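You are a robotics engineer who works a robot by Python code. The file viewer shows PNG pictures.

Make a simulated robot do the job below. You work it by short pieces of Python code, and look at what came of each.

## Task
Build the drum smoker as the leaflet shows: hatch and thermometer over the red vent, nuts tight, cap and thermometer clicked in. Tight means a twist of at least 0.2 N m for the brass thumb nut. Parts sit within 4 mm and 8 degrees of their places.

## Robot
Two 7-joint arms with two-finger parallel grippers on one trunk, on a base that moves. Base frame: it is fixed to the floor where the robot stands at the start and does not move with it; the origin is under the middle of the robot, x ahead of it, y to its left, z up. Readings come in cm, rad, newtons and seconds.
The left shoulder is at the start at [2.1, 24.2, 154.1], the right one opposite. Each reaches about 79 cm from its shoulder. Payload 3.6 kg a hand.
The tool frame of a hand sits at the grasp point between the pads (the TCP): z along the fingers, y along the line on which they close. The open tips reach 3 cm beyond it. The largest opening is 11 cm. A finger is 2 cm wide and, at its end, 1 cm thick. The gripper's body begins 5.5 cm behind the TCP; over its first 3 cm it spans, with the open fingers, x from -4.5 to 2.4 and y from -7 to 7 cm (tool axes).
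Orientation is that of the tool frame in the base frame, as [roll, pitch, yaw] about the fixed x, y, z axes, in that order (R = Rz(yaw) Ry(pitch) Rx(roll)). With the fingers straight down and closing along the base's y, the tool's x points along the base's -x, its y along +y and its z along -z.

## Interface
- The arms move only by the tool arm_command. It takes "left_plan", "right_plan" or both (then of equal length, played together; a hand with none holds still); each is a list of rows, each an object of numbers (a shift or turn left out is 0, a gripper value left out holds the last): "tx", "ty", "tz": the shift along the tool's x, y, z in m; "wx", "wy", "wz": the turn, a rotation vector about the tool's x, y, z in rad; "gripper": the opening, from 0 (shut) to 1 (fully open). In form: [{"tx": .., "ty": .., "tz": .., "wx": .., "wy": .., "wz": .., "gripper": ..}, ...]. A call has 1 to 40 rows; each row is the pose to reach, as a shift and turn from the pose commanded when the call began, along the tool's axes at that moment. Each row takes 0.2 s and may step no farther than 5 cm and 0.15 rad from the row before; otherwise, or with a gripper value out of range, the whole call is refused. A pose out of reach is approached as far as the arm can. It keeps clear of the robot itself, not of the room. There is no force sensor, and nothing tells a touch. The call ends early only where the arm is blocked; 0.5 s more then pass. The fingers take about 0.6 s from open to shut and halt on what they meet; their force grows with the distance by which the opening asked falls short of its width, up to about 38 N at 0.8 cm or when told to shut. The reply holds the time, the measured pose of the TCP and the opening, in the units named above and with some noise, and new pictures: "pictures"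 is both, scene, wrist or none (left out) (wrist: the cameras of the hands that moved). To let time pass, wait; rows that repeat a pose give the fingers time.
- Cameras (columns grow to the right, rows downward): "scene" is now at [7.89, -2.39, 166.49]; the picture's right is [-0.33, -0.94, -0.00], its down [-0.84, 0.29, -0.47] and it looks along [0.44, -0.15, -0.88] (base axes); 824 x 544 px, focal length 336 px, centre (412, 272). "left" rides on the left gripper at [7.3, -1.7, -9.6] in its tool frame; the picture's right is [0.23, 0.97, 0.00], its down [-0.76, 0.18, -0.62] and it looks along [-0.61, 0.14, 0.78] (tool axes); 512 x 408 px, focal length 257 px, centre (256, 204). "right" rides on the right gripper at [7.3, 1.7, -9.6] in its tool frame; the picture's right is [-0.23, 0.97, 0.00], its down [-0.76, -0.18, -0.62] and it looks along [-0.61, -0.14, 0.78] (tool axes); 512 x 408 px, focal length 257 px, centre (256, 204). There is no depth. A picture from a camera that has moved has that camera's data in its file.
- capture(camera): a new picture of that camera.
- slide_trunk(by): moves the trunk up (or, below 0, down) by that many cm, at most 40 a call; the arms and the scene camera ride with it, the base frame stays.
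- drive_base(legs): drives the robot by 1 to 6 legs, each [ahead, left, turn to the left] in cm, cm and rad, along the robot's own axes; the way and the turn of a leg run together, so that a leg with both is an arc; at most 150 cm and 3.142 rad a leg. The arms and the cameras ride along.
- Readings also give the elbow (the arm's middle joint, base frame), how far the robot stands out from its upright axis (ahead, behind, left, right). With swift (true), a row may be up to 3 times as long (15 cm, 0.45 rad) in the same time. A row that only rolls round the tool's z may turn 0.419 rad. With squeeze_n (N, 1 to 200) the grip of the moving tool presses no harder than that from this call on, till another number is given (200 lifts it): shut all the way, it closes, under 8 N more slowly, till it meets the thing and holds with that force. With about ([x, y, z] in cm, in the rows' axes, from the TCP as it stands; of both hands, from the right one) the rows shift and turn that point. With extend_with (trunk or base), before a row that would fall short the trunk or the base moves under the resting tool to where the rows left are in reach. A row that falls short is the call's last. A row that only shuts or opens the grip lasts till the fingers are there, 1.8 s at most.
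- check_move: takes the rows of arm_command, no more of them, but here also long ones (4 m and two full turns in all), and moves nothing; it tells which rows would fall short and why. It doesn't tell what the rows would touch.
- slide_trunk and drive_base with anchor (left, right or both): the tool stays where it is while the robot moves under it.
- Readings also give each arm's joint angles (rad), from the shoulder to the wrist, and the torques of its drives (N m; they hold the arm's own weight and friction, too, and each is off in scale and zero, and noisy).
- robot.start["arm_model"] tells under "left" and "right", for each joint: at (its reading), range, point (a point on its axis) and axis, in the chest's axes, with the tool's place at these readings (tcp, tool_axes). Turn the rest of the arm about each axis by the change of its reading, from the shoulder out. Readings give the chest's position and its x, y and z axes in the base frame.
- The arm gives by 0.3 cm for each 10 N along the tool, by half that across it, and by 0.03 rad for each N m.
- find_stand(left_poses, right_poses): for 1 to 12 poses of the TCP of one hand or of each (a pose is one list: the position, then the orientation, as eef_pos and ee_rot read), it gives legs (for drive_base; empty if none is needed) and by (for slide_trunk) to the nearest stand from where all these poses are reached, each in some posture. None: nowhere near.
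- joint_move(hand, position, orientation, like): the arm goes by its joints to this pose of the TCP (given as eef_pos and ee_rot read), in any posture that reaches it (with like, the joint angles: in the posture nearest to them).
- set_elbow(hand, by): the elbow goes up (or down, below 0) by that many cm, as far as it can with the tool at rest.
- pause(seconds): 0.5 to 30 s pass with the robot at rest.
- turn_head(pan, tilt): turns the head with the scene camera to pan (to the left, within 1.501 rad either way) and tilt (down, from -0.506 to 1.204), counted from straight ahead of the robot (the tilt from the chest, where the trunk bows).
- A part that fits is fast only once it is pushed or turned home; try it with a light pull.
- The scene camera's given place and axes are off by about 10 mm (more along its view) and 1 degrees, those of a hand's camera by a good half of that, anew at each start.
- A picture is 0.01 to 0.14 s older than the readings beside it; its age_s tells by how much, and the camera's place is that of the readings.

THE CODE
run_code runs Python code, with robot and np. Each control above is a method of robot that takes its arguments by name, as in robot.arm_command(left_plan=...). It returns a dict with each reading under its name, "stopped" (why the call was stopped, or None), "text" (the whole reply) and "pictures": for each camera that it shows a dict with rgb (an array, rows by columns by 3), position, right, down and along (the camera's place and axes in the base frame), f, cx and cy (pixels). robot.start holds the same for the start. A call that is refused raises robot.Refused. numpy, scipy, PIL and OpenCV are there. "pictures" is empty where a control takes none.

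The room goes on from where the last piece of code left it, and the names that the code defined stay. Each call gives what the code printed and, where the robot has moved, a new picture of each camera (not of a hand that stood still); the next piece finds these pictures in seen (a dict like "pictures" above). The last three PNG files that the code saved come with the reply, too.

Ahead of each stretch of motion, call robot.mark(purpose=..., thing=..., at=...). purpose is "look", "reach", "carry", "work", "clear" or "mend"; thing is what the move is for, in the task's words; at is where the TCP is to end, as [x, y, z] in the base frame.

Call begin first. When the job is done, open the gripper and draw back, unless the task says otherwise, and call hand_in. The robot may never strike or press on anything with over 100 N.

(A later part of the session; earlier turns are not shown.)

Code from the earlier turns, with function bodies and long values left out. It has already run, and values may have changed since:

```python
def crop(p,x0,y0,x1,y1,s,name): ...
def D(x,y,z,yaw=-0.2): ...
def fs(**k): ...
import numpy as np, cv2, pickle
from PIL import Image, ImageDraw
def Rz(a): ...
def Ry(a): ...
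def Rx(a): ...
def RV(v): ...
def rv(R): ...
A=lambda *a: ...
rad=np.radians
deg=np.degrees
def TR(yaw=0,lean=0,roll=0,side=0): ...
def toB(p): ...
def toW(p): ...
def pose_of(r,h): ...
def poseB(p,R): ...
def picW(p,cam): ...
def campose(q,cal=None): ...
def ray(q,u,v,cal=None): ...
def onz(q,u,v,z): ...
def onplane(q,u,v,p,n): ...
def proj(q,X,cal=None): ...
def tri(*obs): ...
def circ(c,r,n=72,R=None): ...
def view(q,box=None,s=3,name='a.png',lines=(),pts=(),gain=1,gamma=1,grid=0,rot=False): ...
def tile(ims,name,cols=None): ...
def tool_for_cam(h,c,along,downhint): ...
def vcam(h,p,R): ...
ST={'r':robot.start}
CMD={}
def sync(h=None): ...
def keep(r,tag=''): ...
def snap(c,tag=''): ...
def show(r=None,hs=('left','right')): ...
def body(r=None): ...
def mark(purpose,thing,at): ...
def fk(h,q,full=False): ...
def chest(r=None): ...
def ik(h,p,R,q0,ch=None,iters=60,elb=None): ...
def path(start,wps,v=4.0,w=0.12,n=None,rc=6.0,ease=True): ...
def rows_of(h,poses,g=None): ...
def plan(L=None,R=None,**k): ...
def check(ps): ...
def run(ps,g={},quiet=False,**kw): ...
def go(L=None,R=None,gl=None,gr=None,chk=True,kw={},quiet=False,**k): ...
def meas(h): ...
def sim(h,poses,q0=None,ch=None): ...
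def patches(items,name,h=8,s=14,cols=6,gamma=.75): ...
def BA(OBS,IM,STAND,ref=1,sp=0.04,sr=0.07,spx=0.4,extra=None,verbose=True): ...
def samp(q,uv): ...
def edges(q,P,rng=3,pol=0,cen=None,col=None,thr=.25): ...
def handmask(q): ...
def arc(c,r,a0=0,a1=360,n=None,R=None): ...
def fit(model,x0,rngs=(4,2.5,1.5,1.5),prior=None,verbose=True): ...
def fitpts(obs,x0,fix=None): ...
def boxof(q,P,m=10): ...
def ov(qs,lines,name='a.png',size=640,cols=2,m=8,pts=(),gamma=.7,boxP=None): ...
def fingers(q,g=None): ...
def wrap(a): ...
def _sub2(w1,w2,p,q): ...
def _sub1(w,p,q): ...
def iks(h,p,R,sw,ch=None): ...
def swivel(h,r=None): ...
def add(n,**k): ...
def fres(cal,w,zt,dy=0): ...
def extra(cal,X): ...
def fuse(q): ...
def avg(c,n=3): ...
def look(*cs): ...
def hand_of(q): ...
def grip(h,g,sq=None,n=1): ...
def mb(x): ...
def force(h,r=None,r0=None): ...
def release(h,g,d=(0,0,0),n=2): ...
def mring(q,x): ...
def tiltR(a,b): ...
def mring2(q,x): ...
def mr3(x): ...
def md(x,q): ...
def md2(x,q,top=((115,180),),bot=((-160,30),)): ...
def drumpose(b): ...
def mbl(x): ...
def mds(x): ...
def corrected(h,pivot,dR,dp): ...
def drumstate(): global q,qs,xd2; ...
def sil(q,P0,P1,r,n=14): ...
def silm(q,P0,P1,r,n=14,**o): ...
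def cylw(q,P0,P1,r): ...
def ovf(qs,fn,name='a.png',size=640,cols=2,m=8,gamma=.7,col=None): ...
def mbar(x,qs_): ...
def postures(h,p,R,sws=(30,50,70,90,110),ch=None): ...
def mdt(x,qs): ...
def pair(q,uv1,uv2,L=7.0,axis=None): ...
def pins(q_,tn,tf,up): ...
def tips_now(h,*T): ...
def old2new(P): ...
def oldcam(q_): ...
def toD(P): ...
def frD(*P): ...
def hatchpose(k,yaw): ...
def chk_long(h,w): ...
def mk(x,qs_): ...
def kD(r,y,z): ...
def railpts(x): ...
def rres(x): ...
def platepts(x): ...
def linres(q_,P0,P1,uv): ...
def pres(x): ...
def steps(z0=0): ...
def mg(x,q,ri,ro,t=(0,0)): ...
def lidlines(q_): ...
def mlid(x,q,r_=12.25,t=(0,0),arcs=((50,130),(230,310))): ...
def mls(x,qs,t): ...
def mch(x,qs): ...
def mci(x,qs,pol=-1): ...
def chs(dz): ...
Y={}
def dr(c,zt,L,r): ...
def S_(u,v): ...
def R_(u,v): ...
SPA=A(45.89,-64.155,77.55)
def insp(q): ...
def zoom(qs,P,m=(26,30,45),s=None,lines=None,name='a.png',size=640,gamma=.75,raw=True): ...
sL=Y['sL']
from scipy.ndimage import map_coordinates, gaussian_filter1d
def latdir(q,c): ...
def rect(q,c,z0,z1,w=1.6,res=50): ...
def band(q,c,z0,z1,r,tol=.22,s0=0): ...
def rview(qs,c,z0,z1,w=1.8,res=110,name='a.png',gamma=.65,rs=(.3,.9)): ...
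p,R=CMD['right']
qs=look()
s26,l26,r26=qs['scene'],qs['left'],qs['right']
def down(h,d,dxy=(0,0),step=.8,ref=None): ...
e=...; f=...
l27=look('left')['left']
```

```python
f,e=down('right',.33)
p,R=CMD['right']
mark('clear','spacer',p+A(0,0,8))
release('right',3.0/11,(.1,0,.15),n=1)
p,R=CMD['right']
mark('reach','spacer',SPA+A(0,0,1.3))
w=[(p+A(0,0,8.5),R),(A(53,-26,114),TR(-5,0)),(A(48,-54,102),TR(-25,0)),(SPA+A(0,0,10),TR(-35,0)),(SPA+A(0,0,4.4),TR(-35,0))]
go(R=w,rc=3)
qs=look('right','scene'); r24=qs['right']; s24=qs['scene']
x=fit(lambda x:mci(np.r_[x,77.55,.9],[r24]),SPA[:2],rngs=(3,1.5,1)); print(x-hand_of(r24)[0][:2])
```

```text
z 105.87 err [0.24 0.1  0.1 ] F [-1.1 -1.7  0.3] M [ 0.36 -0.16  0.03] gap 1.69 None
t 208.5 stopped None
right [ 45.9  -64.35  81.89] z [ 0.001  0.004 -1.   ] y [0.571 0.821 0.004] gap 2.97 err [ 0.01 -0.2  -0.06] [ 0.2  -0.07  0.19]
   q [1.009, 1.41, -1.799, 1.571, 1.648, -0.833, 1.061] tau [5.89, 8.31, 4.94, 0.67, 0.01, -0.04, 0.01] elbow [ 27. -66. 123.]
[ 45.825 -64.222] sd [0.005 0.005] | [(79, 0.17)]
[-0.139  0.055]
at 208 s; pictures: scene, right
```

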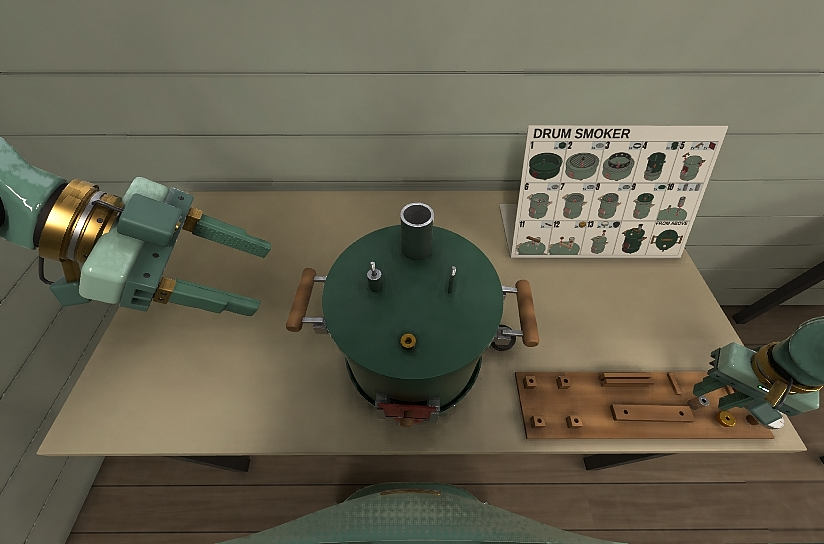

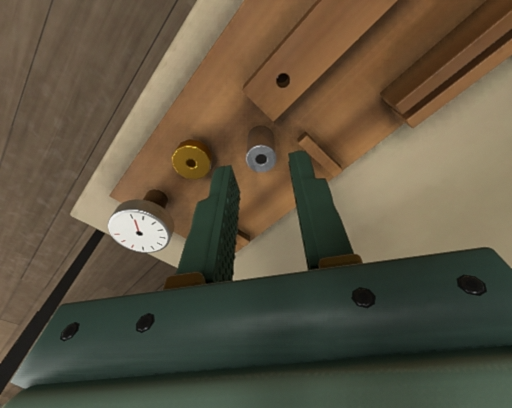

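```python
p,R=CMD['right']
pg=A(p[0]-.1,p[1]+.06,78.85)
run({'right':[((p+pg)/2+A(-.05,.03,0),R),(pg,R)]},{},quiet=True)
grip('right',0,sq=20)
r25b=look('right')['right']; OFFS=insp(r25b); print('spacer top in tool',OFFS)
sR=Y['sR']
if 1.6<ST['r']['right_finger_gap']<1.95:
    mark('carry','spacer',A(sR[0],sR[1],105.9))
    tg=A(sR[0]-.08,sR[1]-.02,112.0)
    go(R=[(pg+A(0,0,9),R),(A(49,-50,104),TR(-22,0)),(A(53,-30,115),TR(-6,0)),(tg+A(0,0,3.5),TR(0,0)),(tg,TR(0,0))],rc=4)
    qs=look(); s26,l26,r26=qs['scene'],qs['left'],qs['right']
    rview([s26,l26,r26],sR,103,112)
    for q in (s26,l26,r26):
        print(q['cam'],latdir(q,sR).round(2),'shank',band(q,sR,103.5,105.,.3,tol=.15),'spacer',band(q,sR,108.1,108.6,.9,tol=.2))
```

```text
right gap 1.66 t 210.3 err [ 0.15  0.06 -0.02]
[ 46.135 -64.3    77.166] sd [0.041 0.048 0.089] | [(24, 0.07)]
spacer top in tool [-0.273 -0.075  1.687]
t 214.9 stopped None
right [ 54.29 -16.75 111.84] z [-0.003  0.005 -1.   ] y [0.002 1.    0.005] gap 1.66 err [ 0.21  0.06 -0.16] [ 0.26  0.17 -0.09]
   q [1.686, 0.417, -1.539, 1.967, 2.264, -1.948, 2.19] tau [13.96, 0.88, 7.47, 0.04, 0.11, -0.06, -0.04] elbow [ 51. -45. 130.]
scene [-0.21 -0.98  0.  ] shank (np.float64(-0.069), np.float64(0.251)) spacer (np.float64(-0.003), np.float64(0.782))
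left [-0.99 -0.17  0.  ] shank (np.float64(-0.137), np.float64(0.27)) spacer (np.float64(-0.106), np.float64(0.941))
right [-0.19 -0.98  0.  ] shank (np.float64(-0.089), np.float64(0.247)) spacer (np.float64(0.051), np.float64(0.896))
at 215 s; pictures: scene, right, a.png
```

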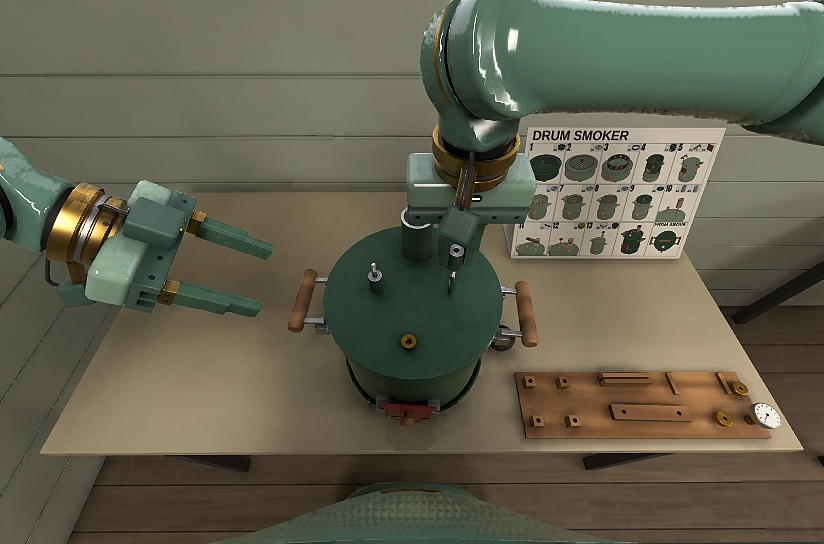

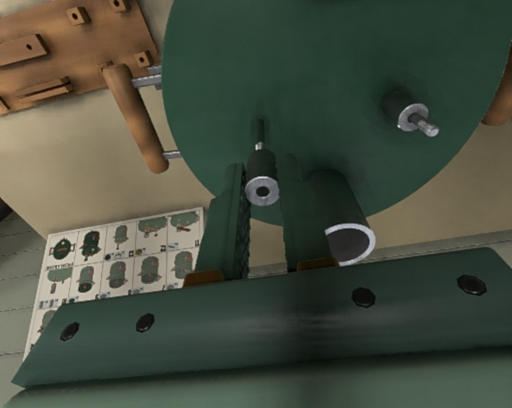

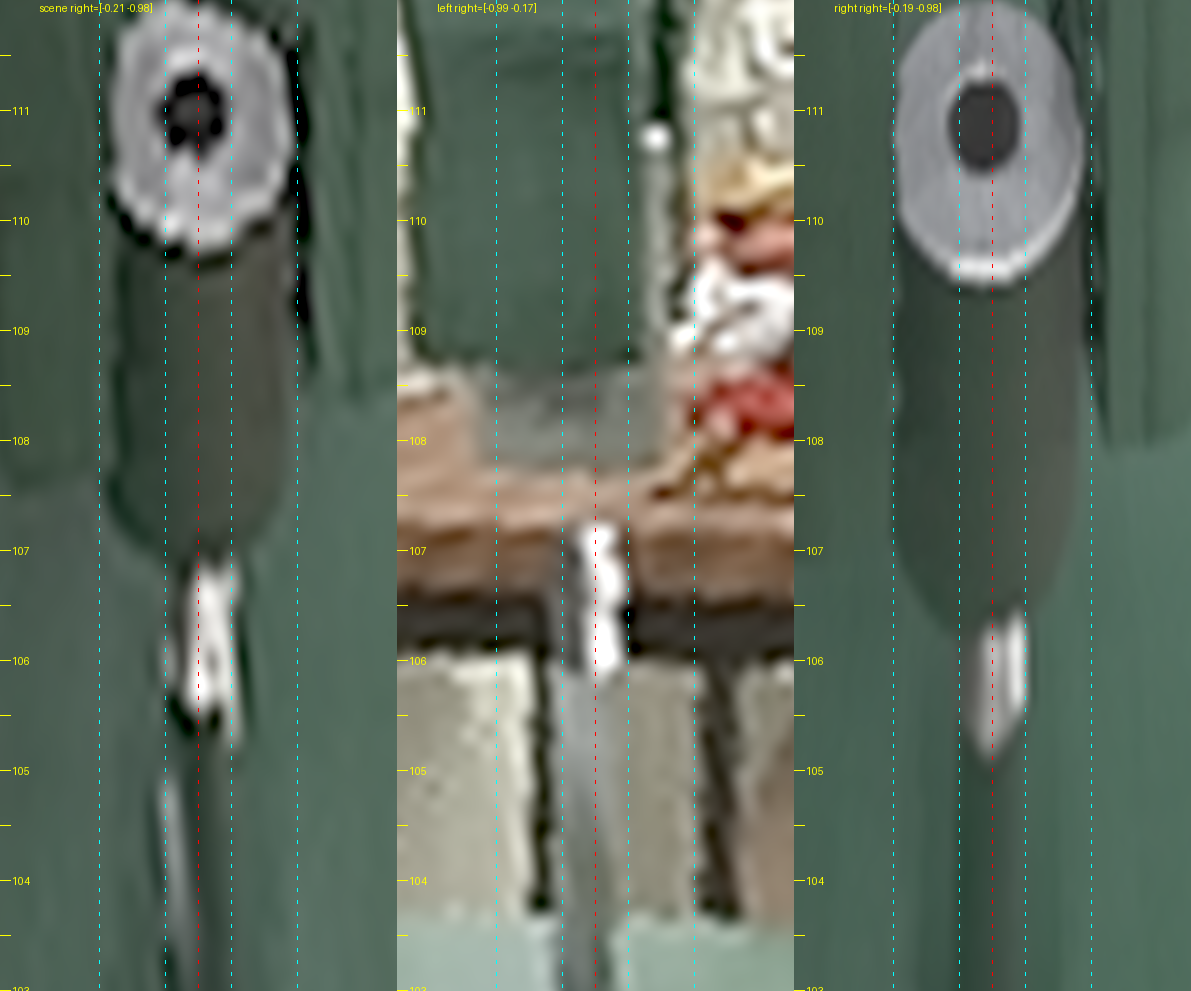

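```python
p,R=CMD['right']
run({'right':[(p+A(-.1,-.02,-.3),R)]},{},quiet=True)
qs=look(); s26,l26,r26=qs['scene'],qs['left'],qs['right']; show(hs=('right',))
rview([s26,l26,r26],sR,103,112)
```

```text
t 215.4 stopped None
right [ 54.2  -16.81 111.63] z [-0.003  0.005 -1.   ] y [0.002 1.    0.005] gap 1.66 err [ 0.22  0.02 -0.07] [ 0.26  0.17 -0.09]
   q [1.679, 0.421, -1.543, 1.976, 2.251, -1.943, 2.192] tau [13.4, 0.87, 7.56, 0.18, 0.07, -0.04, -0.02] elbow [ 51. -46. 130.]
at 215 s; pictures: scene, right, a.png
```

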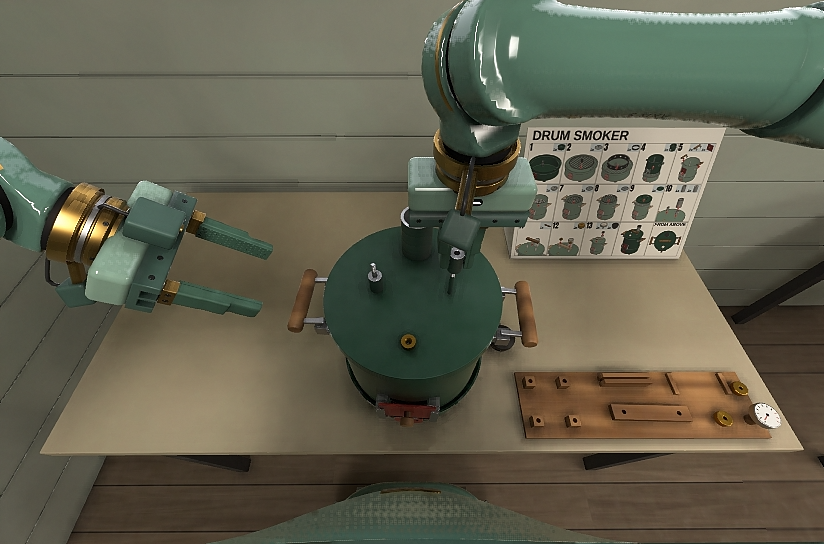

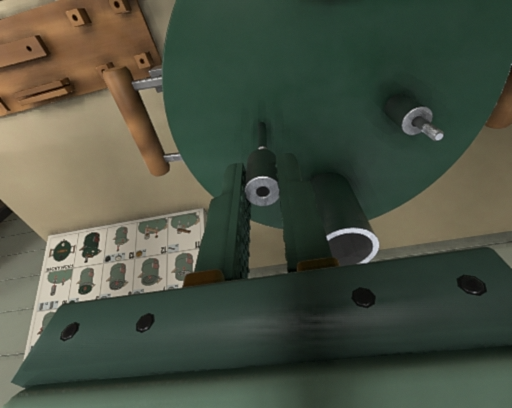

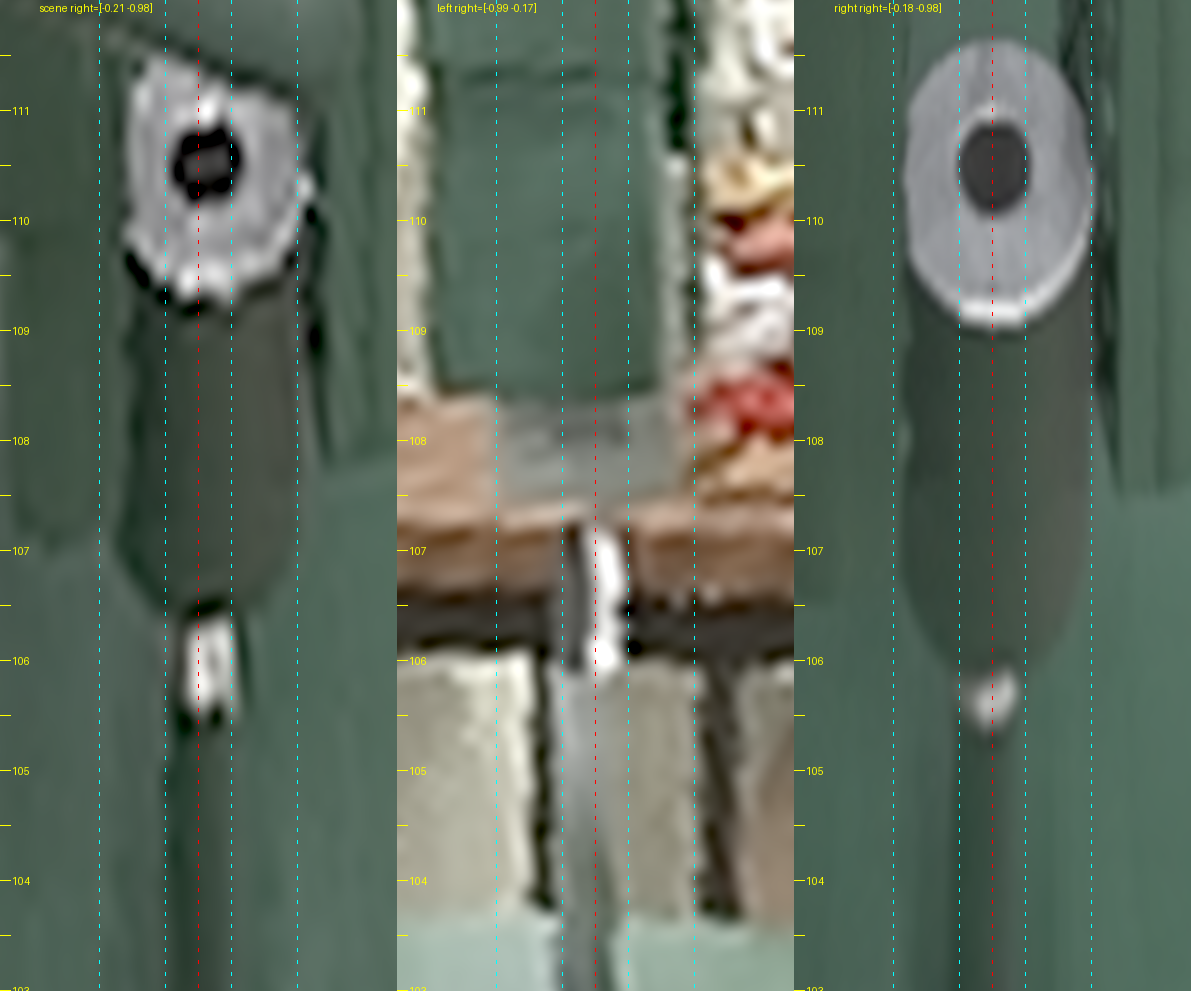

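```python
r0_=ST['r']; p,R=CMD['right']
run({'right':[(p+A(.025,.065,-.05),R),(p+A(.025,.065,-.3),R),(p+A(.025,.065,-.65),R)]},{},quiet=True)
f=force('right',r0=r0_)[0]; e=meas('right')[0]-CMD['right'][0]; print(f,e)
if f[2]<4 and e[2]<.1:
    f,e=down('right',CMD['right'][0][2]-105.87,step=1.3)
l27=look('left')['left']; rview([l27],sR,101,109)
```

```text
[-2.2 -2.   1.2] [ 0.21  -0.012 -0.07 ]
z 105.87 err [ 0.17 -0.01  0.  ] F [ 4.8 -0.5  1. ] M [0.05 0.7  0.09] gap 1.66 None
at 218 s; pictures: scene, right, a.png
```

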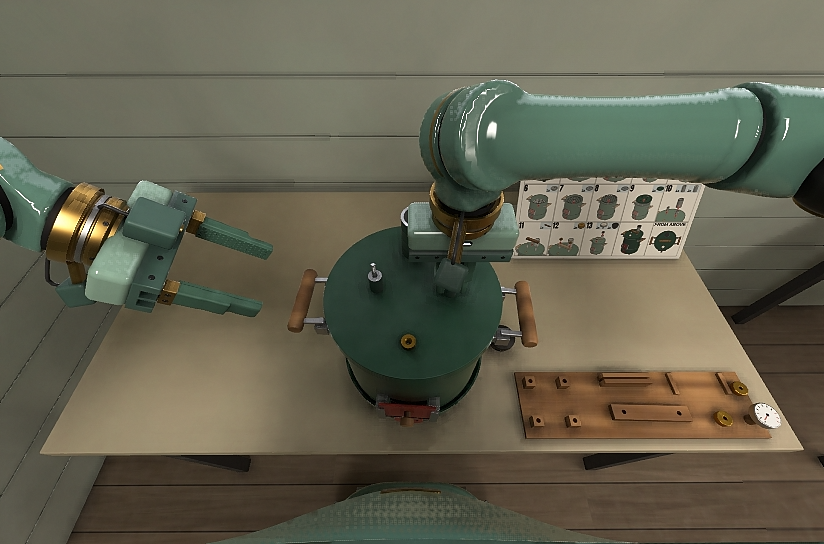

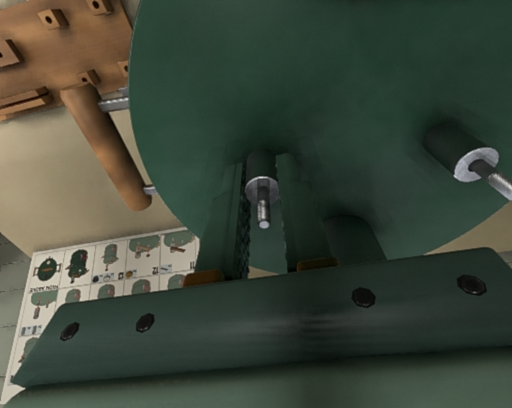

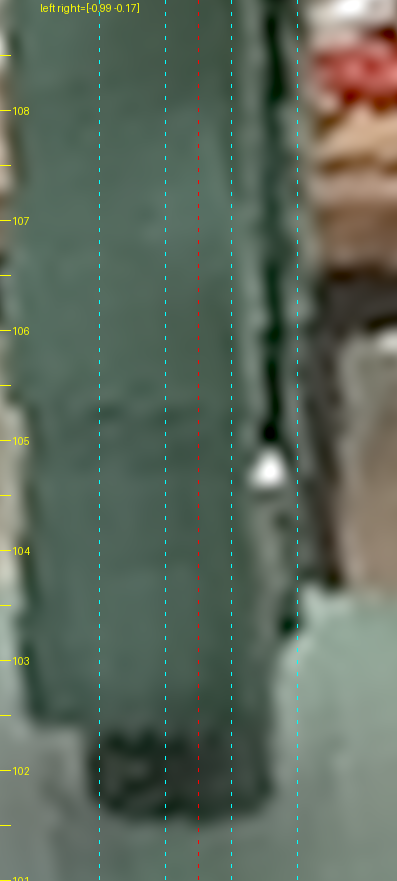

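```python
p,R=CMD['right']
mark('clear','spacer',p+A(0,0,8))
release('right',3.2/11,(.05,0,0),n=1)
p,R=CMD['right']
BC=A(44.31,-55.36,75.8); byaw=-1.65
mark('reach','handle bar',BC+A(0,0,1.9))
Rb=TR(90+byaw,0)
w=[(p+A(0,0,8.5),R),(A(53,-26,114),TR(15,0)),(A(47,-50,102),TR(60,0)),(BC+A(0,0,10),Rb),(BC+A(0,0,4.3),Rb)]
ps=plan(R=w,rc=3); n=len(ps['right'])
go(R=w,rc=3,gr=[3.2/11]*4+list(np.linspace(3.2/11,4.2/11,n-4)))
qs=look('right','scene'); r28=qs['right']; s28=qs['scene']
view(r28,None,2.5,'a.png',gamma=.8,grid=20,pts=[BC+A(.144,5,0),BC-A(.144,5,0)]);
```

```text
t 222.6 stopped None
right [ 44.43 -55.23  80.01] z [-0.003  0.004 -1.   ] y [-1.     0.029  0.004] gap 4.18 err [ 0.12  0.13 -0.09] [ 0.24  0.2  -0.02]
   q [0.691, 1.325, -1.518, 1.768, 1.316, -0.92, -0.654] tau [6.03, 9.61, 4.79, 1.91, -0.02, -0.12, 0.01] elbow [ 27. -65. 120.]
at 223 s; pictures: scene, right, a.png
```

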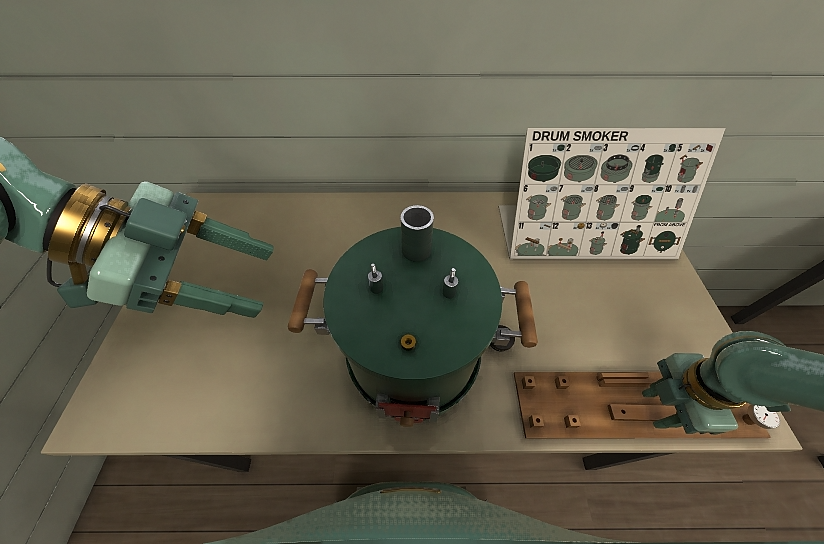

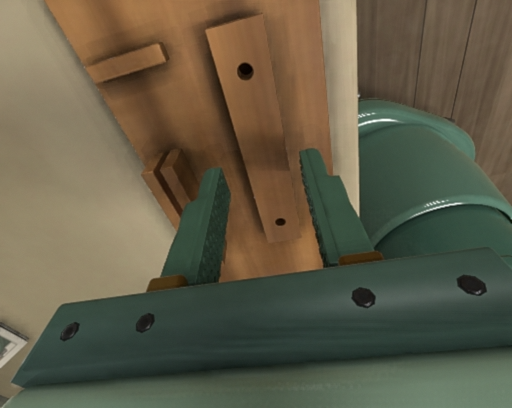

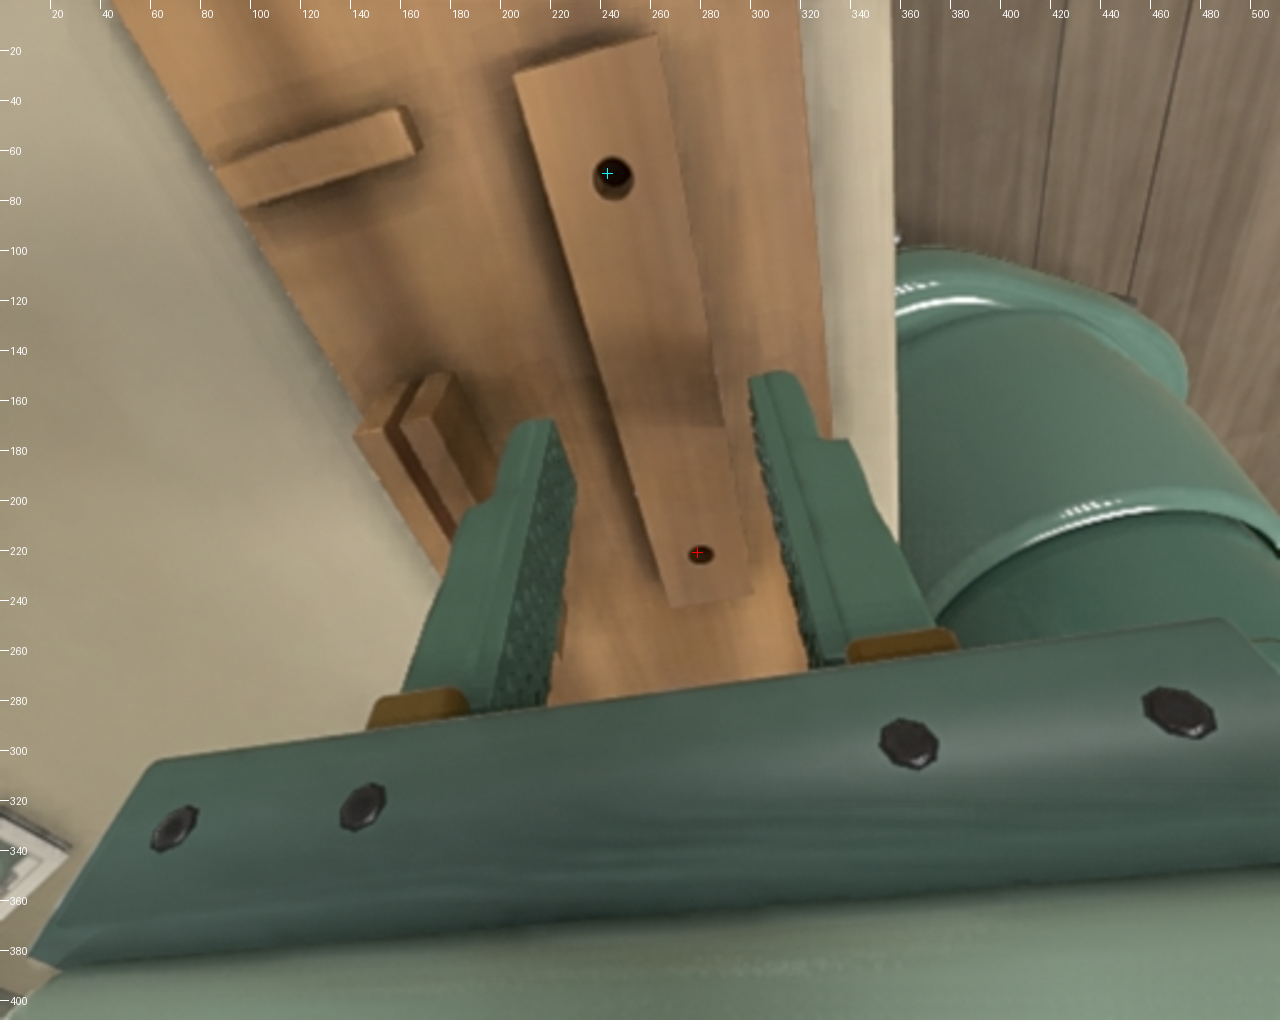

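```python
def mbar(x,q,t=0):
    c=x[:3]; u=A(-np.sin(rad(x[3])),np.cos(rad(x[3])),0)
    return [(q,arc(c+s*5*u,x[4]),dict(cen=c+s*5*u,pol=1)) for s in(-1,1)]
a,b=pair(r28,(613/2.5,178/2.5),(701/2.5,555/2.5),10.); print(a,b)
xb=fit(lambda x:mbar(x,r28),np.r_[(a+b)/2,-1.65,.38],rngs=(2,1.2,1))
ph,Rh=hand_of(r28); print(xb[:3]-ph)
p,R=CMD['right']; d=xb[:3]-ph
Rb=TR(90+xb[3],0)
pg=A(p[0]+d[0],p[1]+d[1],77.8)
run({'right':[(A(pg[0],pg[1],79),Rb),(pg,Rb)]},{},quiet=True)
grip('right',0,sq=30)
r29=look('right')['right']; view(r29,(180,20,340,280),4,'a.png',gamma=.8,grid=20);
```

```text
[ 44.089 -60.272  75.826] [ 44.372 -50.276  75.826]
[ 44.236 -55.24   75.8    -1.575   0.365] sd [0.004 0.004 0.011 0.044 0.002] | [(90, 0.12), (90, 0.29)]
[-0.253  0.07  -4.225]
right gap 2.49 t 224.3 err [0.11 0.25 0.03]
at 224 s; pictures: scene, right, a.png
```

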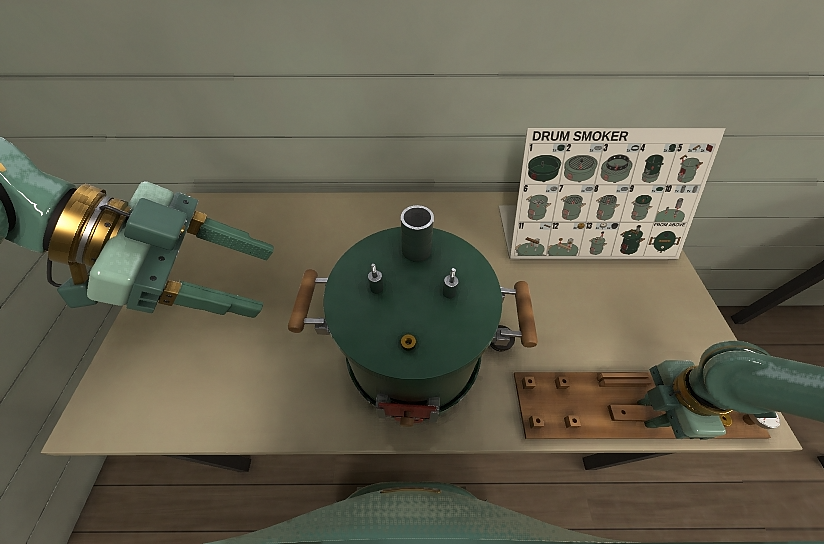

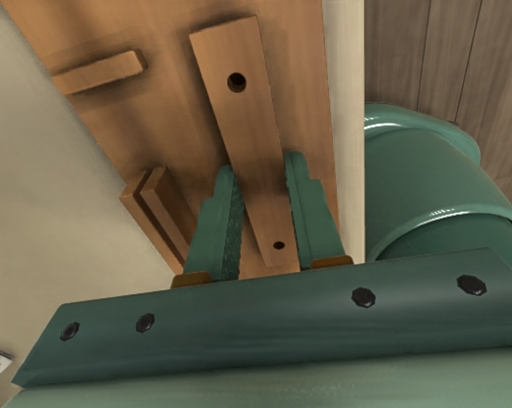

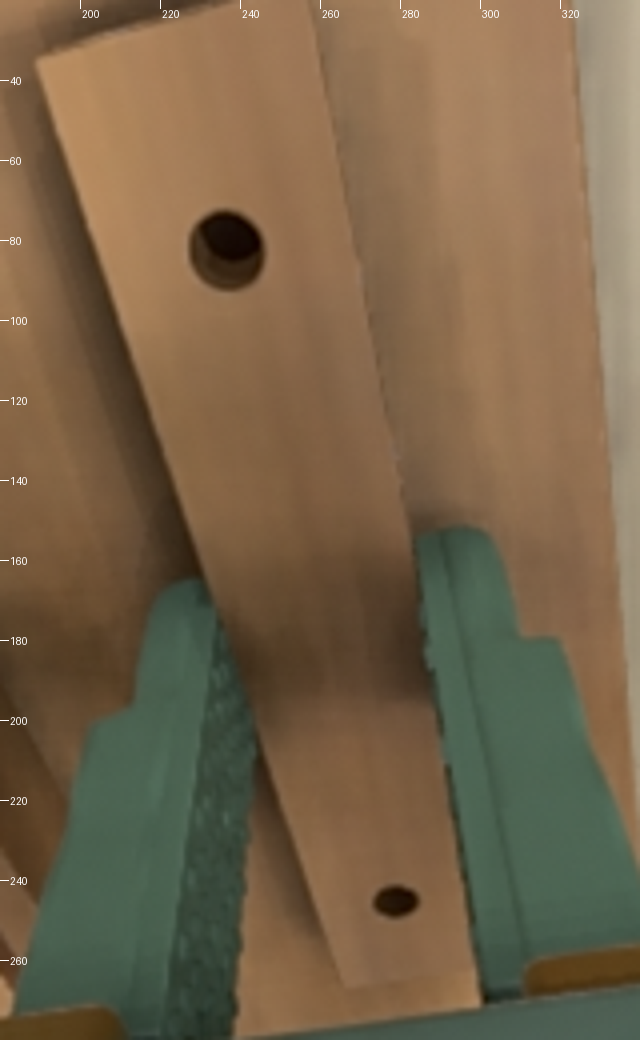

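```python
a,b=pair(r29,(180+227/4,20+250/4),(180+396/4,20+901/4),10.)
xb=fit(lambda x:mbar(x,r29),np.r_[(a+b)/2,-1.6,.37],rngs=(2,1.2,1))
ph,Rh=hand_of(r29); OFFB=Rh.T@(xb[:3]-ph); UB=Rh.T@A(-np.sin(rad(xb[3])),np.cos(rad(xb[3])),0); print(OFFB,UB)
sC=(sL+sR)/2; syaw=-deg(np.arctan2(*(sL-sR)[[0,1]])); print(sC,syaw)
Rt=TR(90+syaw,0); u=Rt@UB; dy=syaw-deg(np.arctan2(-u[0],u[1])); Rt=TR(90+syaw+dy,0); print(dy)
tg=A(sC[0],sC[1],109.25)-Rt@OFFB-A(.12,0,0)
mark('carry','handle bar',tg-A(0,0,3.1))
p,R=CMD['right']
go(R=[(p+A(0,0,9),R),(A(48,-48,105),R),(A(53,-32,116),Rt),(tg+A(0,0,4),Rt),(tg,Rt)],rc=4)
qs=look(); s30,l30,r30=qs['scene'],qs['left'],qs['right']
view(r30,(180,20,340,280),4,'a.png',gamma=.7,grid=20);
view(l30,(215,100,315,200),8,'b.png',gamma=.8,grid=10);
view(s30,(350,225,480,305),8,'c.png',gamma=.8,grid=10);
```

```text
[ 44.121 -55.254  75.84   -1.564   0.371] sd [0.004 0.004 0.009 0.046 0.002] | [(90, 0.13), (90, 0.34)]
[ 0.046 -0.004  1.988] [-1.     0.003 -0.001]
[ 54.519 -11.799 107.277] -4.137062514276259
-0.15134493286058026
t 228.8 stopped None
right [ 54.52 -11.91 111.12] z [-0.004  0.    -1.   ] y [-0.998  0.07   0.004] gap 2.49 err [ 0.12 -0.16 -0.12] [0.01 0.21 0.27]
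   q [1.564, 0.25, -1.431, 1.841, 2.251, -2.107, 0.806] tau [13.41, 0.51, 7.15, 0.98, -0.03, -0.02, -0.01] elbow [ 52. -40. 126.]
at 229 s; pictures: scene, right, a.png, b.png, c.png
```

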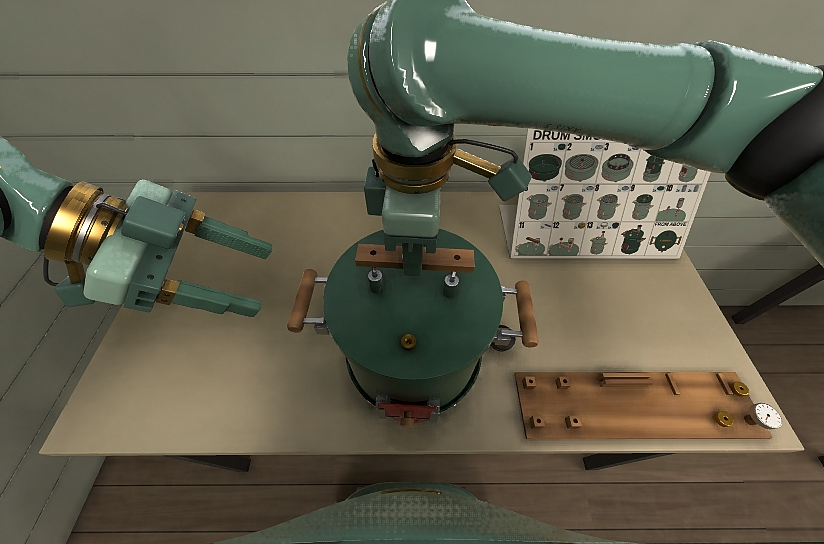

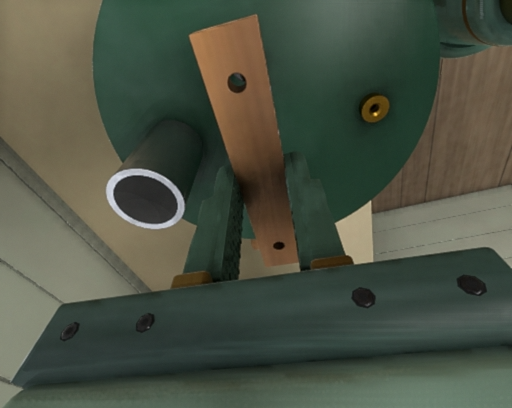

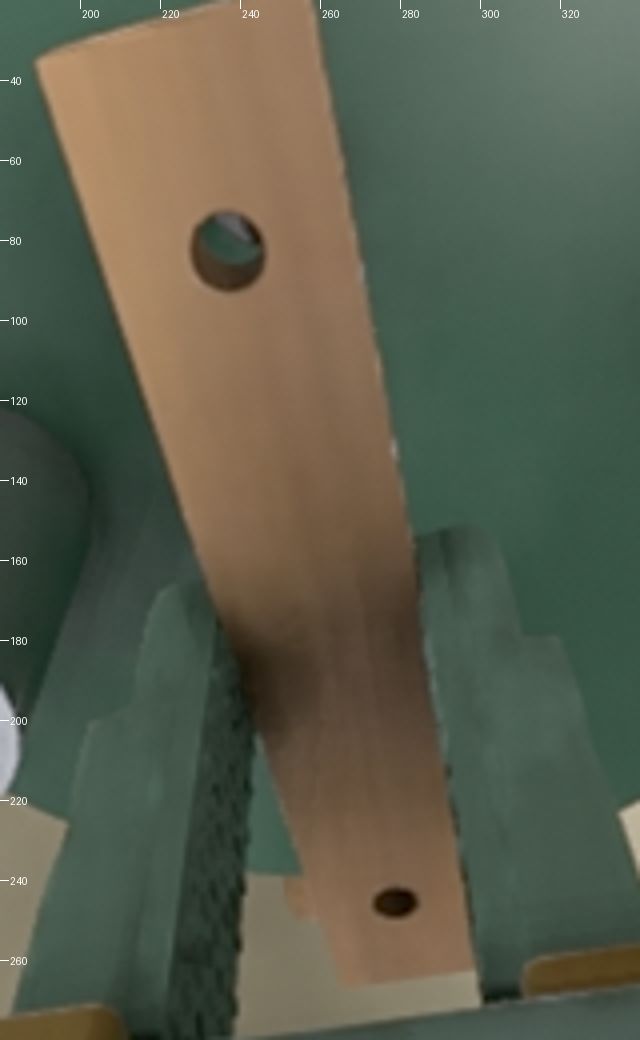

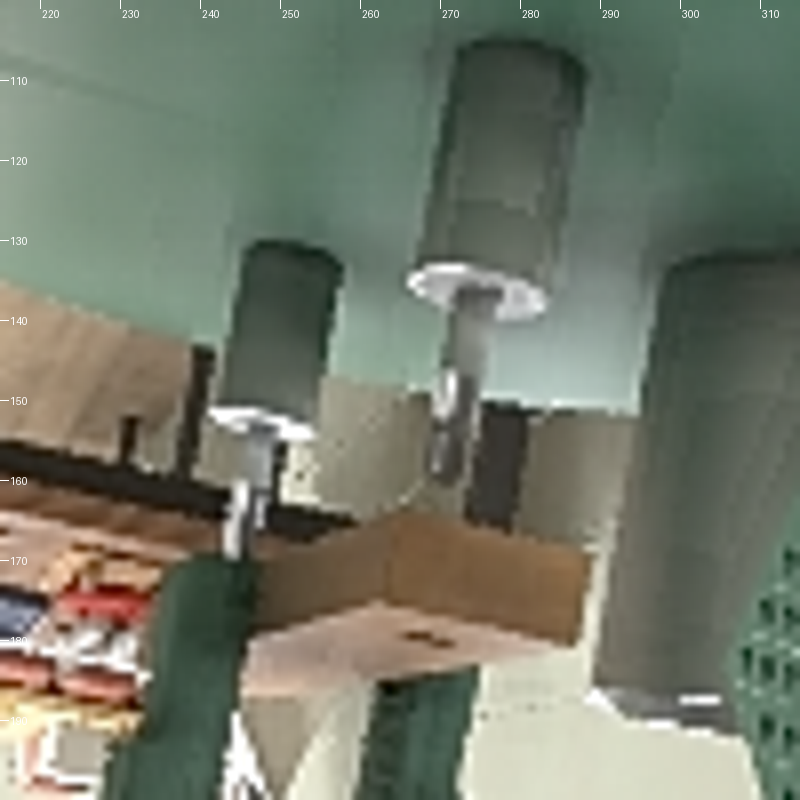

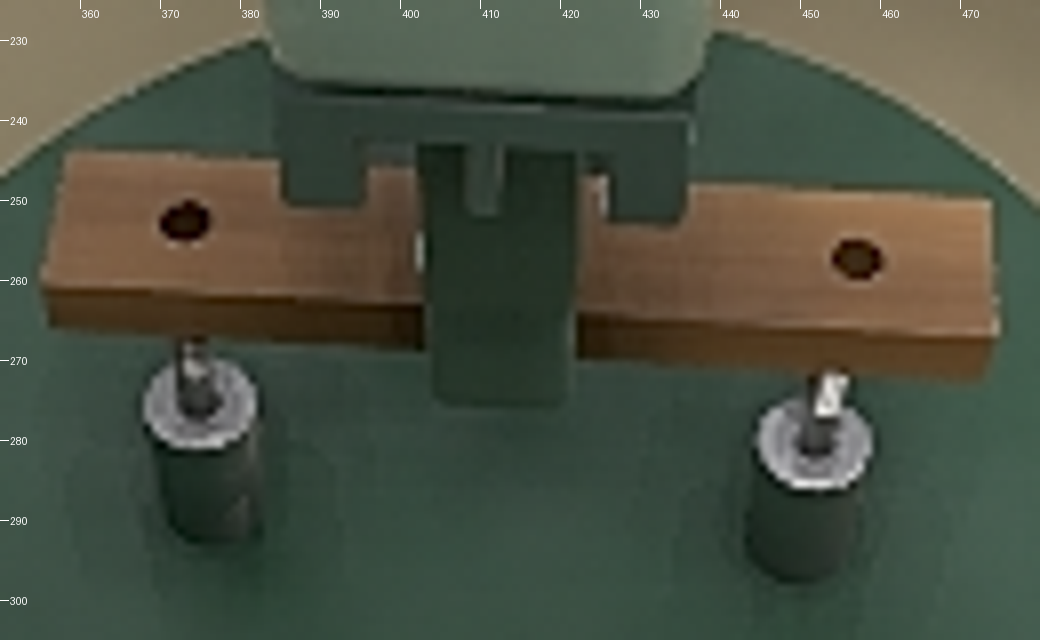

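```python
ph,Rh=hand_of(r30); bc=ph+Rh@OFFB; u=Rh@UB; print('by hand',bc,deg(np.arctan2(-u[0],u[1])))
xs=fit(lambda x:mbar(np.r_[x[:2],109.15,x[2],.37],s30),np.r_[bc[:2],-4.1],rngs=(2,1.2,1))
sp=[]
for s in (sL,sR):
    sp.append(fit(lambda x:mci(np.r_[x,104.8,.9],[s30]),s[:2],rngs=(2,1.2,1)))
print('spacers',(sp[0]+sp[1])/2,-deg(np.arctan2(*(sp[0]-sp[1]))),np.linalg.norm(sp[0]-sp[1]))
# left camera: hole and end corners
print('left hole in left cam',onplane(l30,215+428/8,100+638/8,A(0,-6.9,0),A(0,1,0)),'stud',onplane(l30,215+447/8,100+478/8,A(0,-6.81,0),A(0,1,0)))
c1=onplane(l30,215+384/8,100+600/8,A(0,-4.9,0),A(0,1,0)); c2=onplane(l30,215+578/8,100+647/8,A(0,-5.08,0),A(0,1,0)); print(c1,c2,(c1+c2)/2)
# right camera: boss and chimney
xbo=fit(lambda x:[(r30,arc(np.r_[x,102.65],.9),dict(cen=np.r_[x,102.65],pol=-1))],Y['boss'][:2],rngs=(3,1.5,1)); print('boss',xbo,Y['boss'])
xch=fit(lambda x:mch(np.r_[x,108.75,2.2,1.8],[r30]),Y['collar'][:2],rngs=(3,1.5,1))
xch2=fit(lambda x:mch(np.r_[x,108.75,2.2,1.8],[s28]),Y['collar'][:2],rngs=(3,1.5,1))
rview([s30,l30],sL,103,111,name='a.png',rs=(.3,.9,1.3),w=2.4)
rview([s30,l30],sR,103,111,name='b.png',w=2.4)
view(r30,(222,66,252,98),20,'c.png',gamma=.6,lines=[circ(sR,.3),circ(A(sR[0],sR[1],104.8),.9),circ(bc-5*u,.37),circ(bc-5*u-A(0,0,1.3),.37)]);
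```

```text
by hand [ 54.609 -11.966 109.193] -3.873898204383287
[ 54.866 -12.004  -4.225] sd [0.006 0.006 0.072] | [(90, 0.07), (90, 0.11)]
[54.94  -6.845] sd [0.01  0.008] | [(90, 0.09)]
[ 54.134 -16.771] sd [0.009 0.008] | [(90, 0.08)]
spacers [ 54.537 -11.808] -4.641171257809109 9.958777173780199
left hole in left cam [ 55.144  -6.9   109.289] stud [ 54.998  -6.81  107.241]
[ 53.987  -4.9   109.257] [ 56.515  -5.08  109.284] [ 55.251  -4.99  109.271]
[ 46.631 -11.223] sd [0.005 0.005] | [(90, 0.18)]
boss [ 46.631 -11.223] [ 46.765 -11.224 102.648]
[ 61.486 -12.377] sd [0.004 0.003] | [(90, 0.09), (90, 0.35)]
[ 61.736 -12.406] sd [0.008 0.006] | [(90, 0.08), (90, 0.09)]
at 229 s; pictures: a.png, b.png, c.png
```

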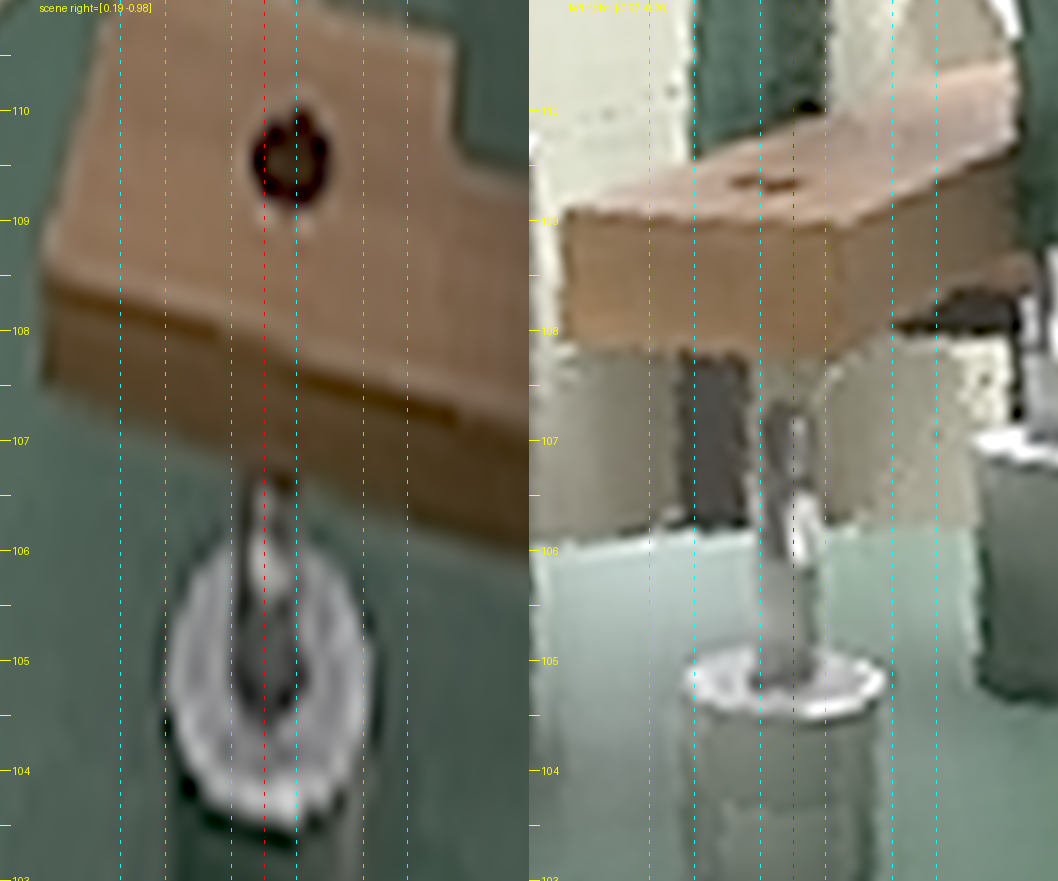

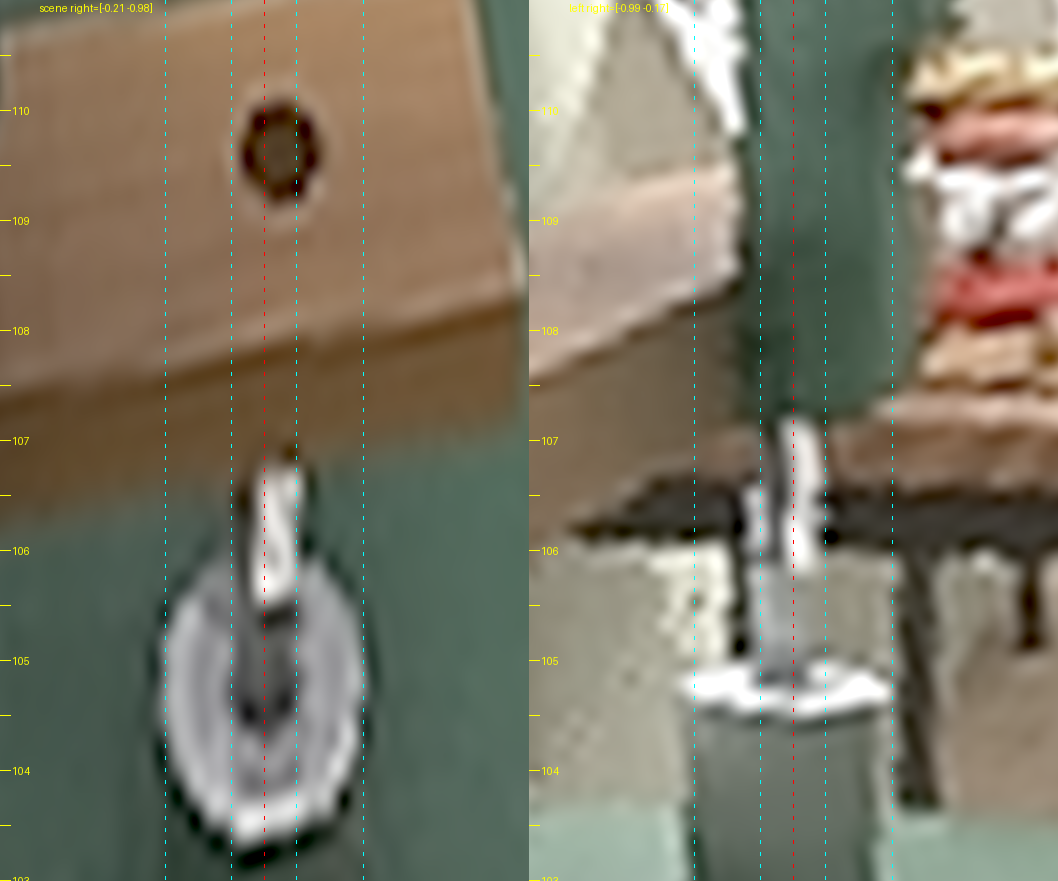

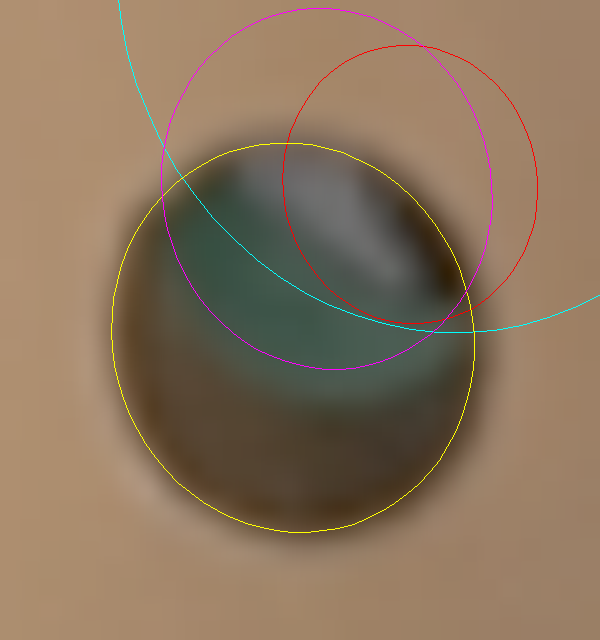

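```python
p,R=CMD['right']
run({'right':[(p+A(-.21,.15,-.4),Rz(rad(-.2))@R)]},{},quiet=True)
def barcheck():
    global s30,l30,r30
    qs=look(); s30,l30,r30=qs['scene'],qs['left'],qs['right']; show(hs=('right',))
    ph,Rh=hand_of(r30); bc=ph+Rh@OFFB; u=Rh@UB; print('by hand',bc,deg(np.arctan2(-u[0],u[1])))
    xs=fit(lambda x:mbar(np.r_[x[:2],bc[2]+.15,x[2],.37],s30),np.r_[bc[:2],-4.1],rngs=(2,1.2,1))
    xbo=fit(lambda x:[(r30,arc(np.r_[x,102.65],.9),dict(cen=np.r_[x,102.65],pol=-1))],Y['boss'][:2],rngs=(3,1.5,1))
    xch=fit(lambda x:mch(np.r_[x,108.75,2.2,1.8],[r30]),Y['collar'][:2],rngs=(3,1.5,1))
    rview([s30,l30],sL,103,111,name='a.png',rs=(.3,.9,1.3),w=2.4)
    rview([s30,l30],sR,103,111,name='b.png',w=2.4)
    view(r30,(222,66,252,98),20,'c.png',gamma=.6,lines=[circ(A(*(bc-5*u)[:2],107.25),.3),circ(bc-5*u,.37),circ(bc-5*u-A(0,0,1.2),.37)]);
barcheck()
```

```text
t 229.4 stopped None
right [ 54.41 -11.6  110.82] z [-0.004  0.001 -1.   ] y [-0.997  0.079  0.005] gap 2.49 err [ 0.22 -0.   -0.02] [ 0.08  0.26 -0.05]
   q [1.559, 0.244, -1.438, 1.843, 2.241, -2.098, 0.819] tau [13.66, 0.36, 7.76, 0.72, 0.09, -0.1, -0.07] elbow [ 52. -40. 126.]
by hand [ 54.444 -11.625 108.839] -4.439249724667094
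[ 54.43  -11.831  -4.768] sd [0.006 0.007 0.073] | [(90, 0.08), (90, 0.13)]
[ 46.708 -11.051] sd [0.005 0.005] | [(90, 0.21)]
[ 61.612 -12.202] sd [0.004 0.003] | [(90, 0.18), (90, 0.23)]
at 229 s; pictures: scene, right, a.png, b.png, c.png
```

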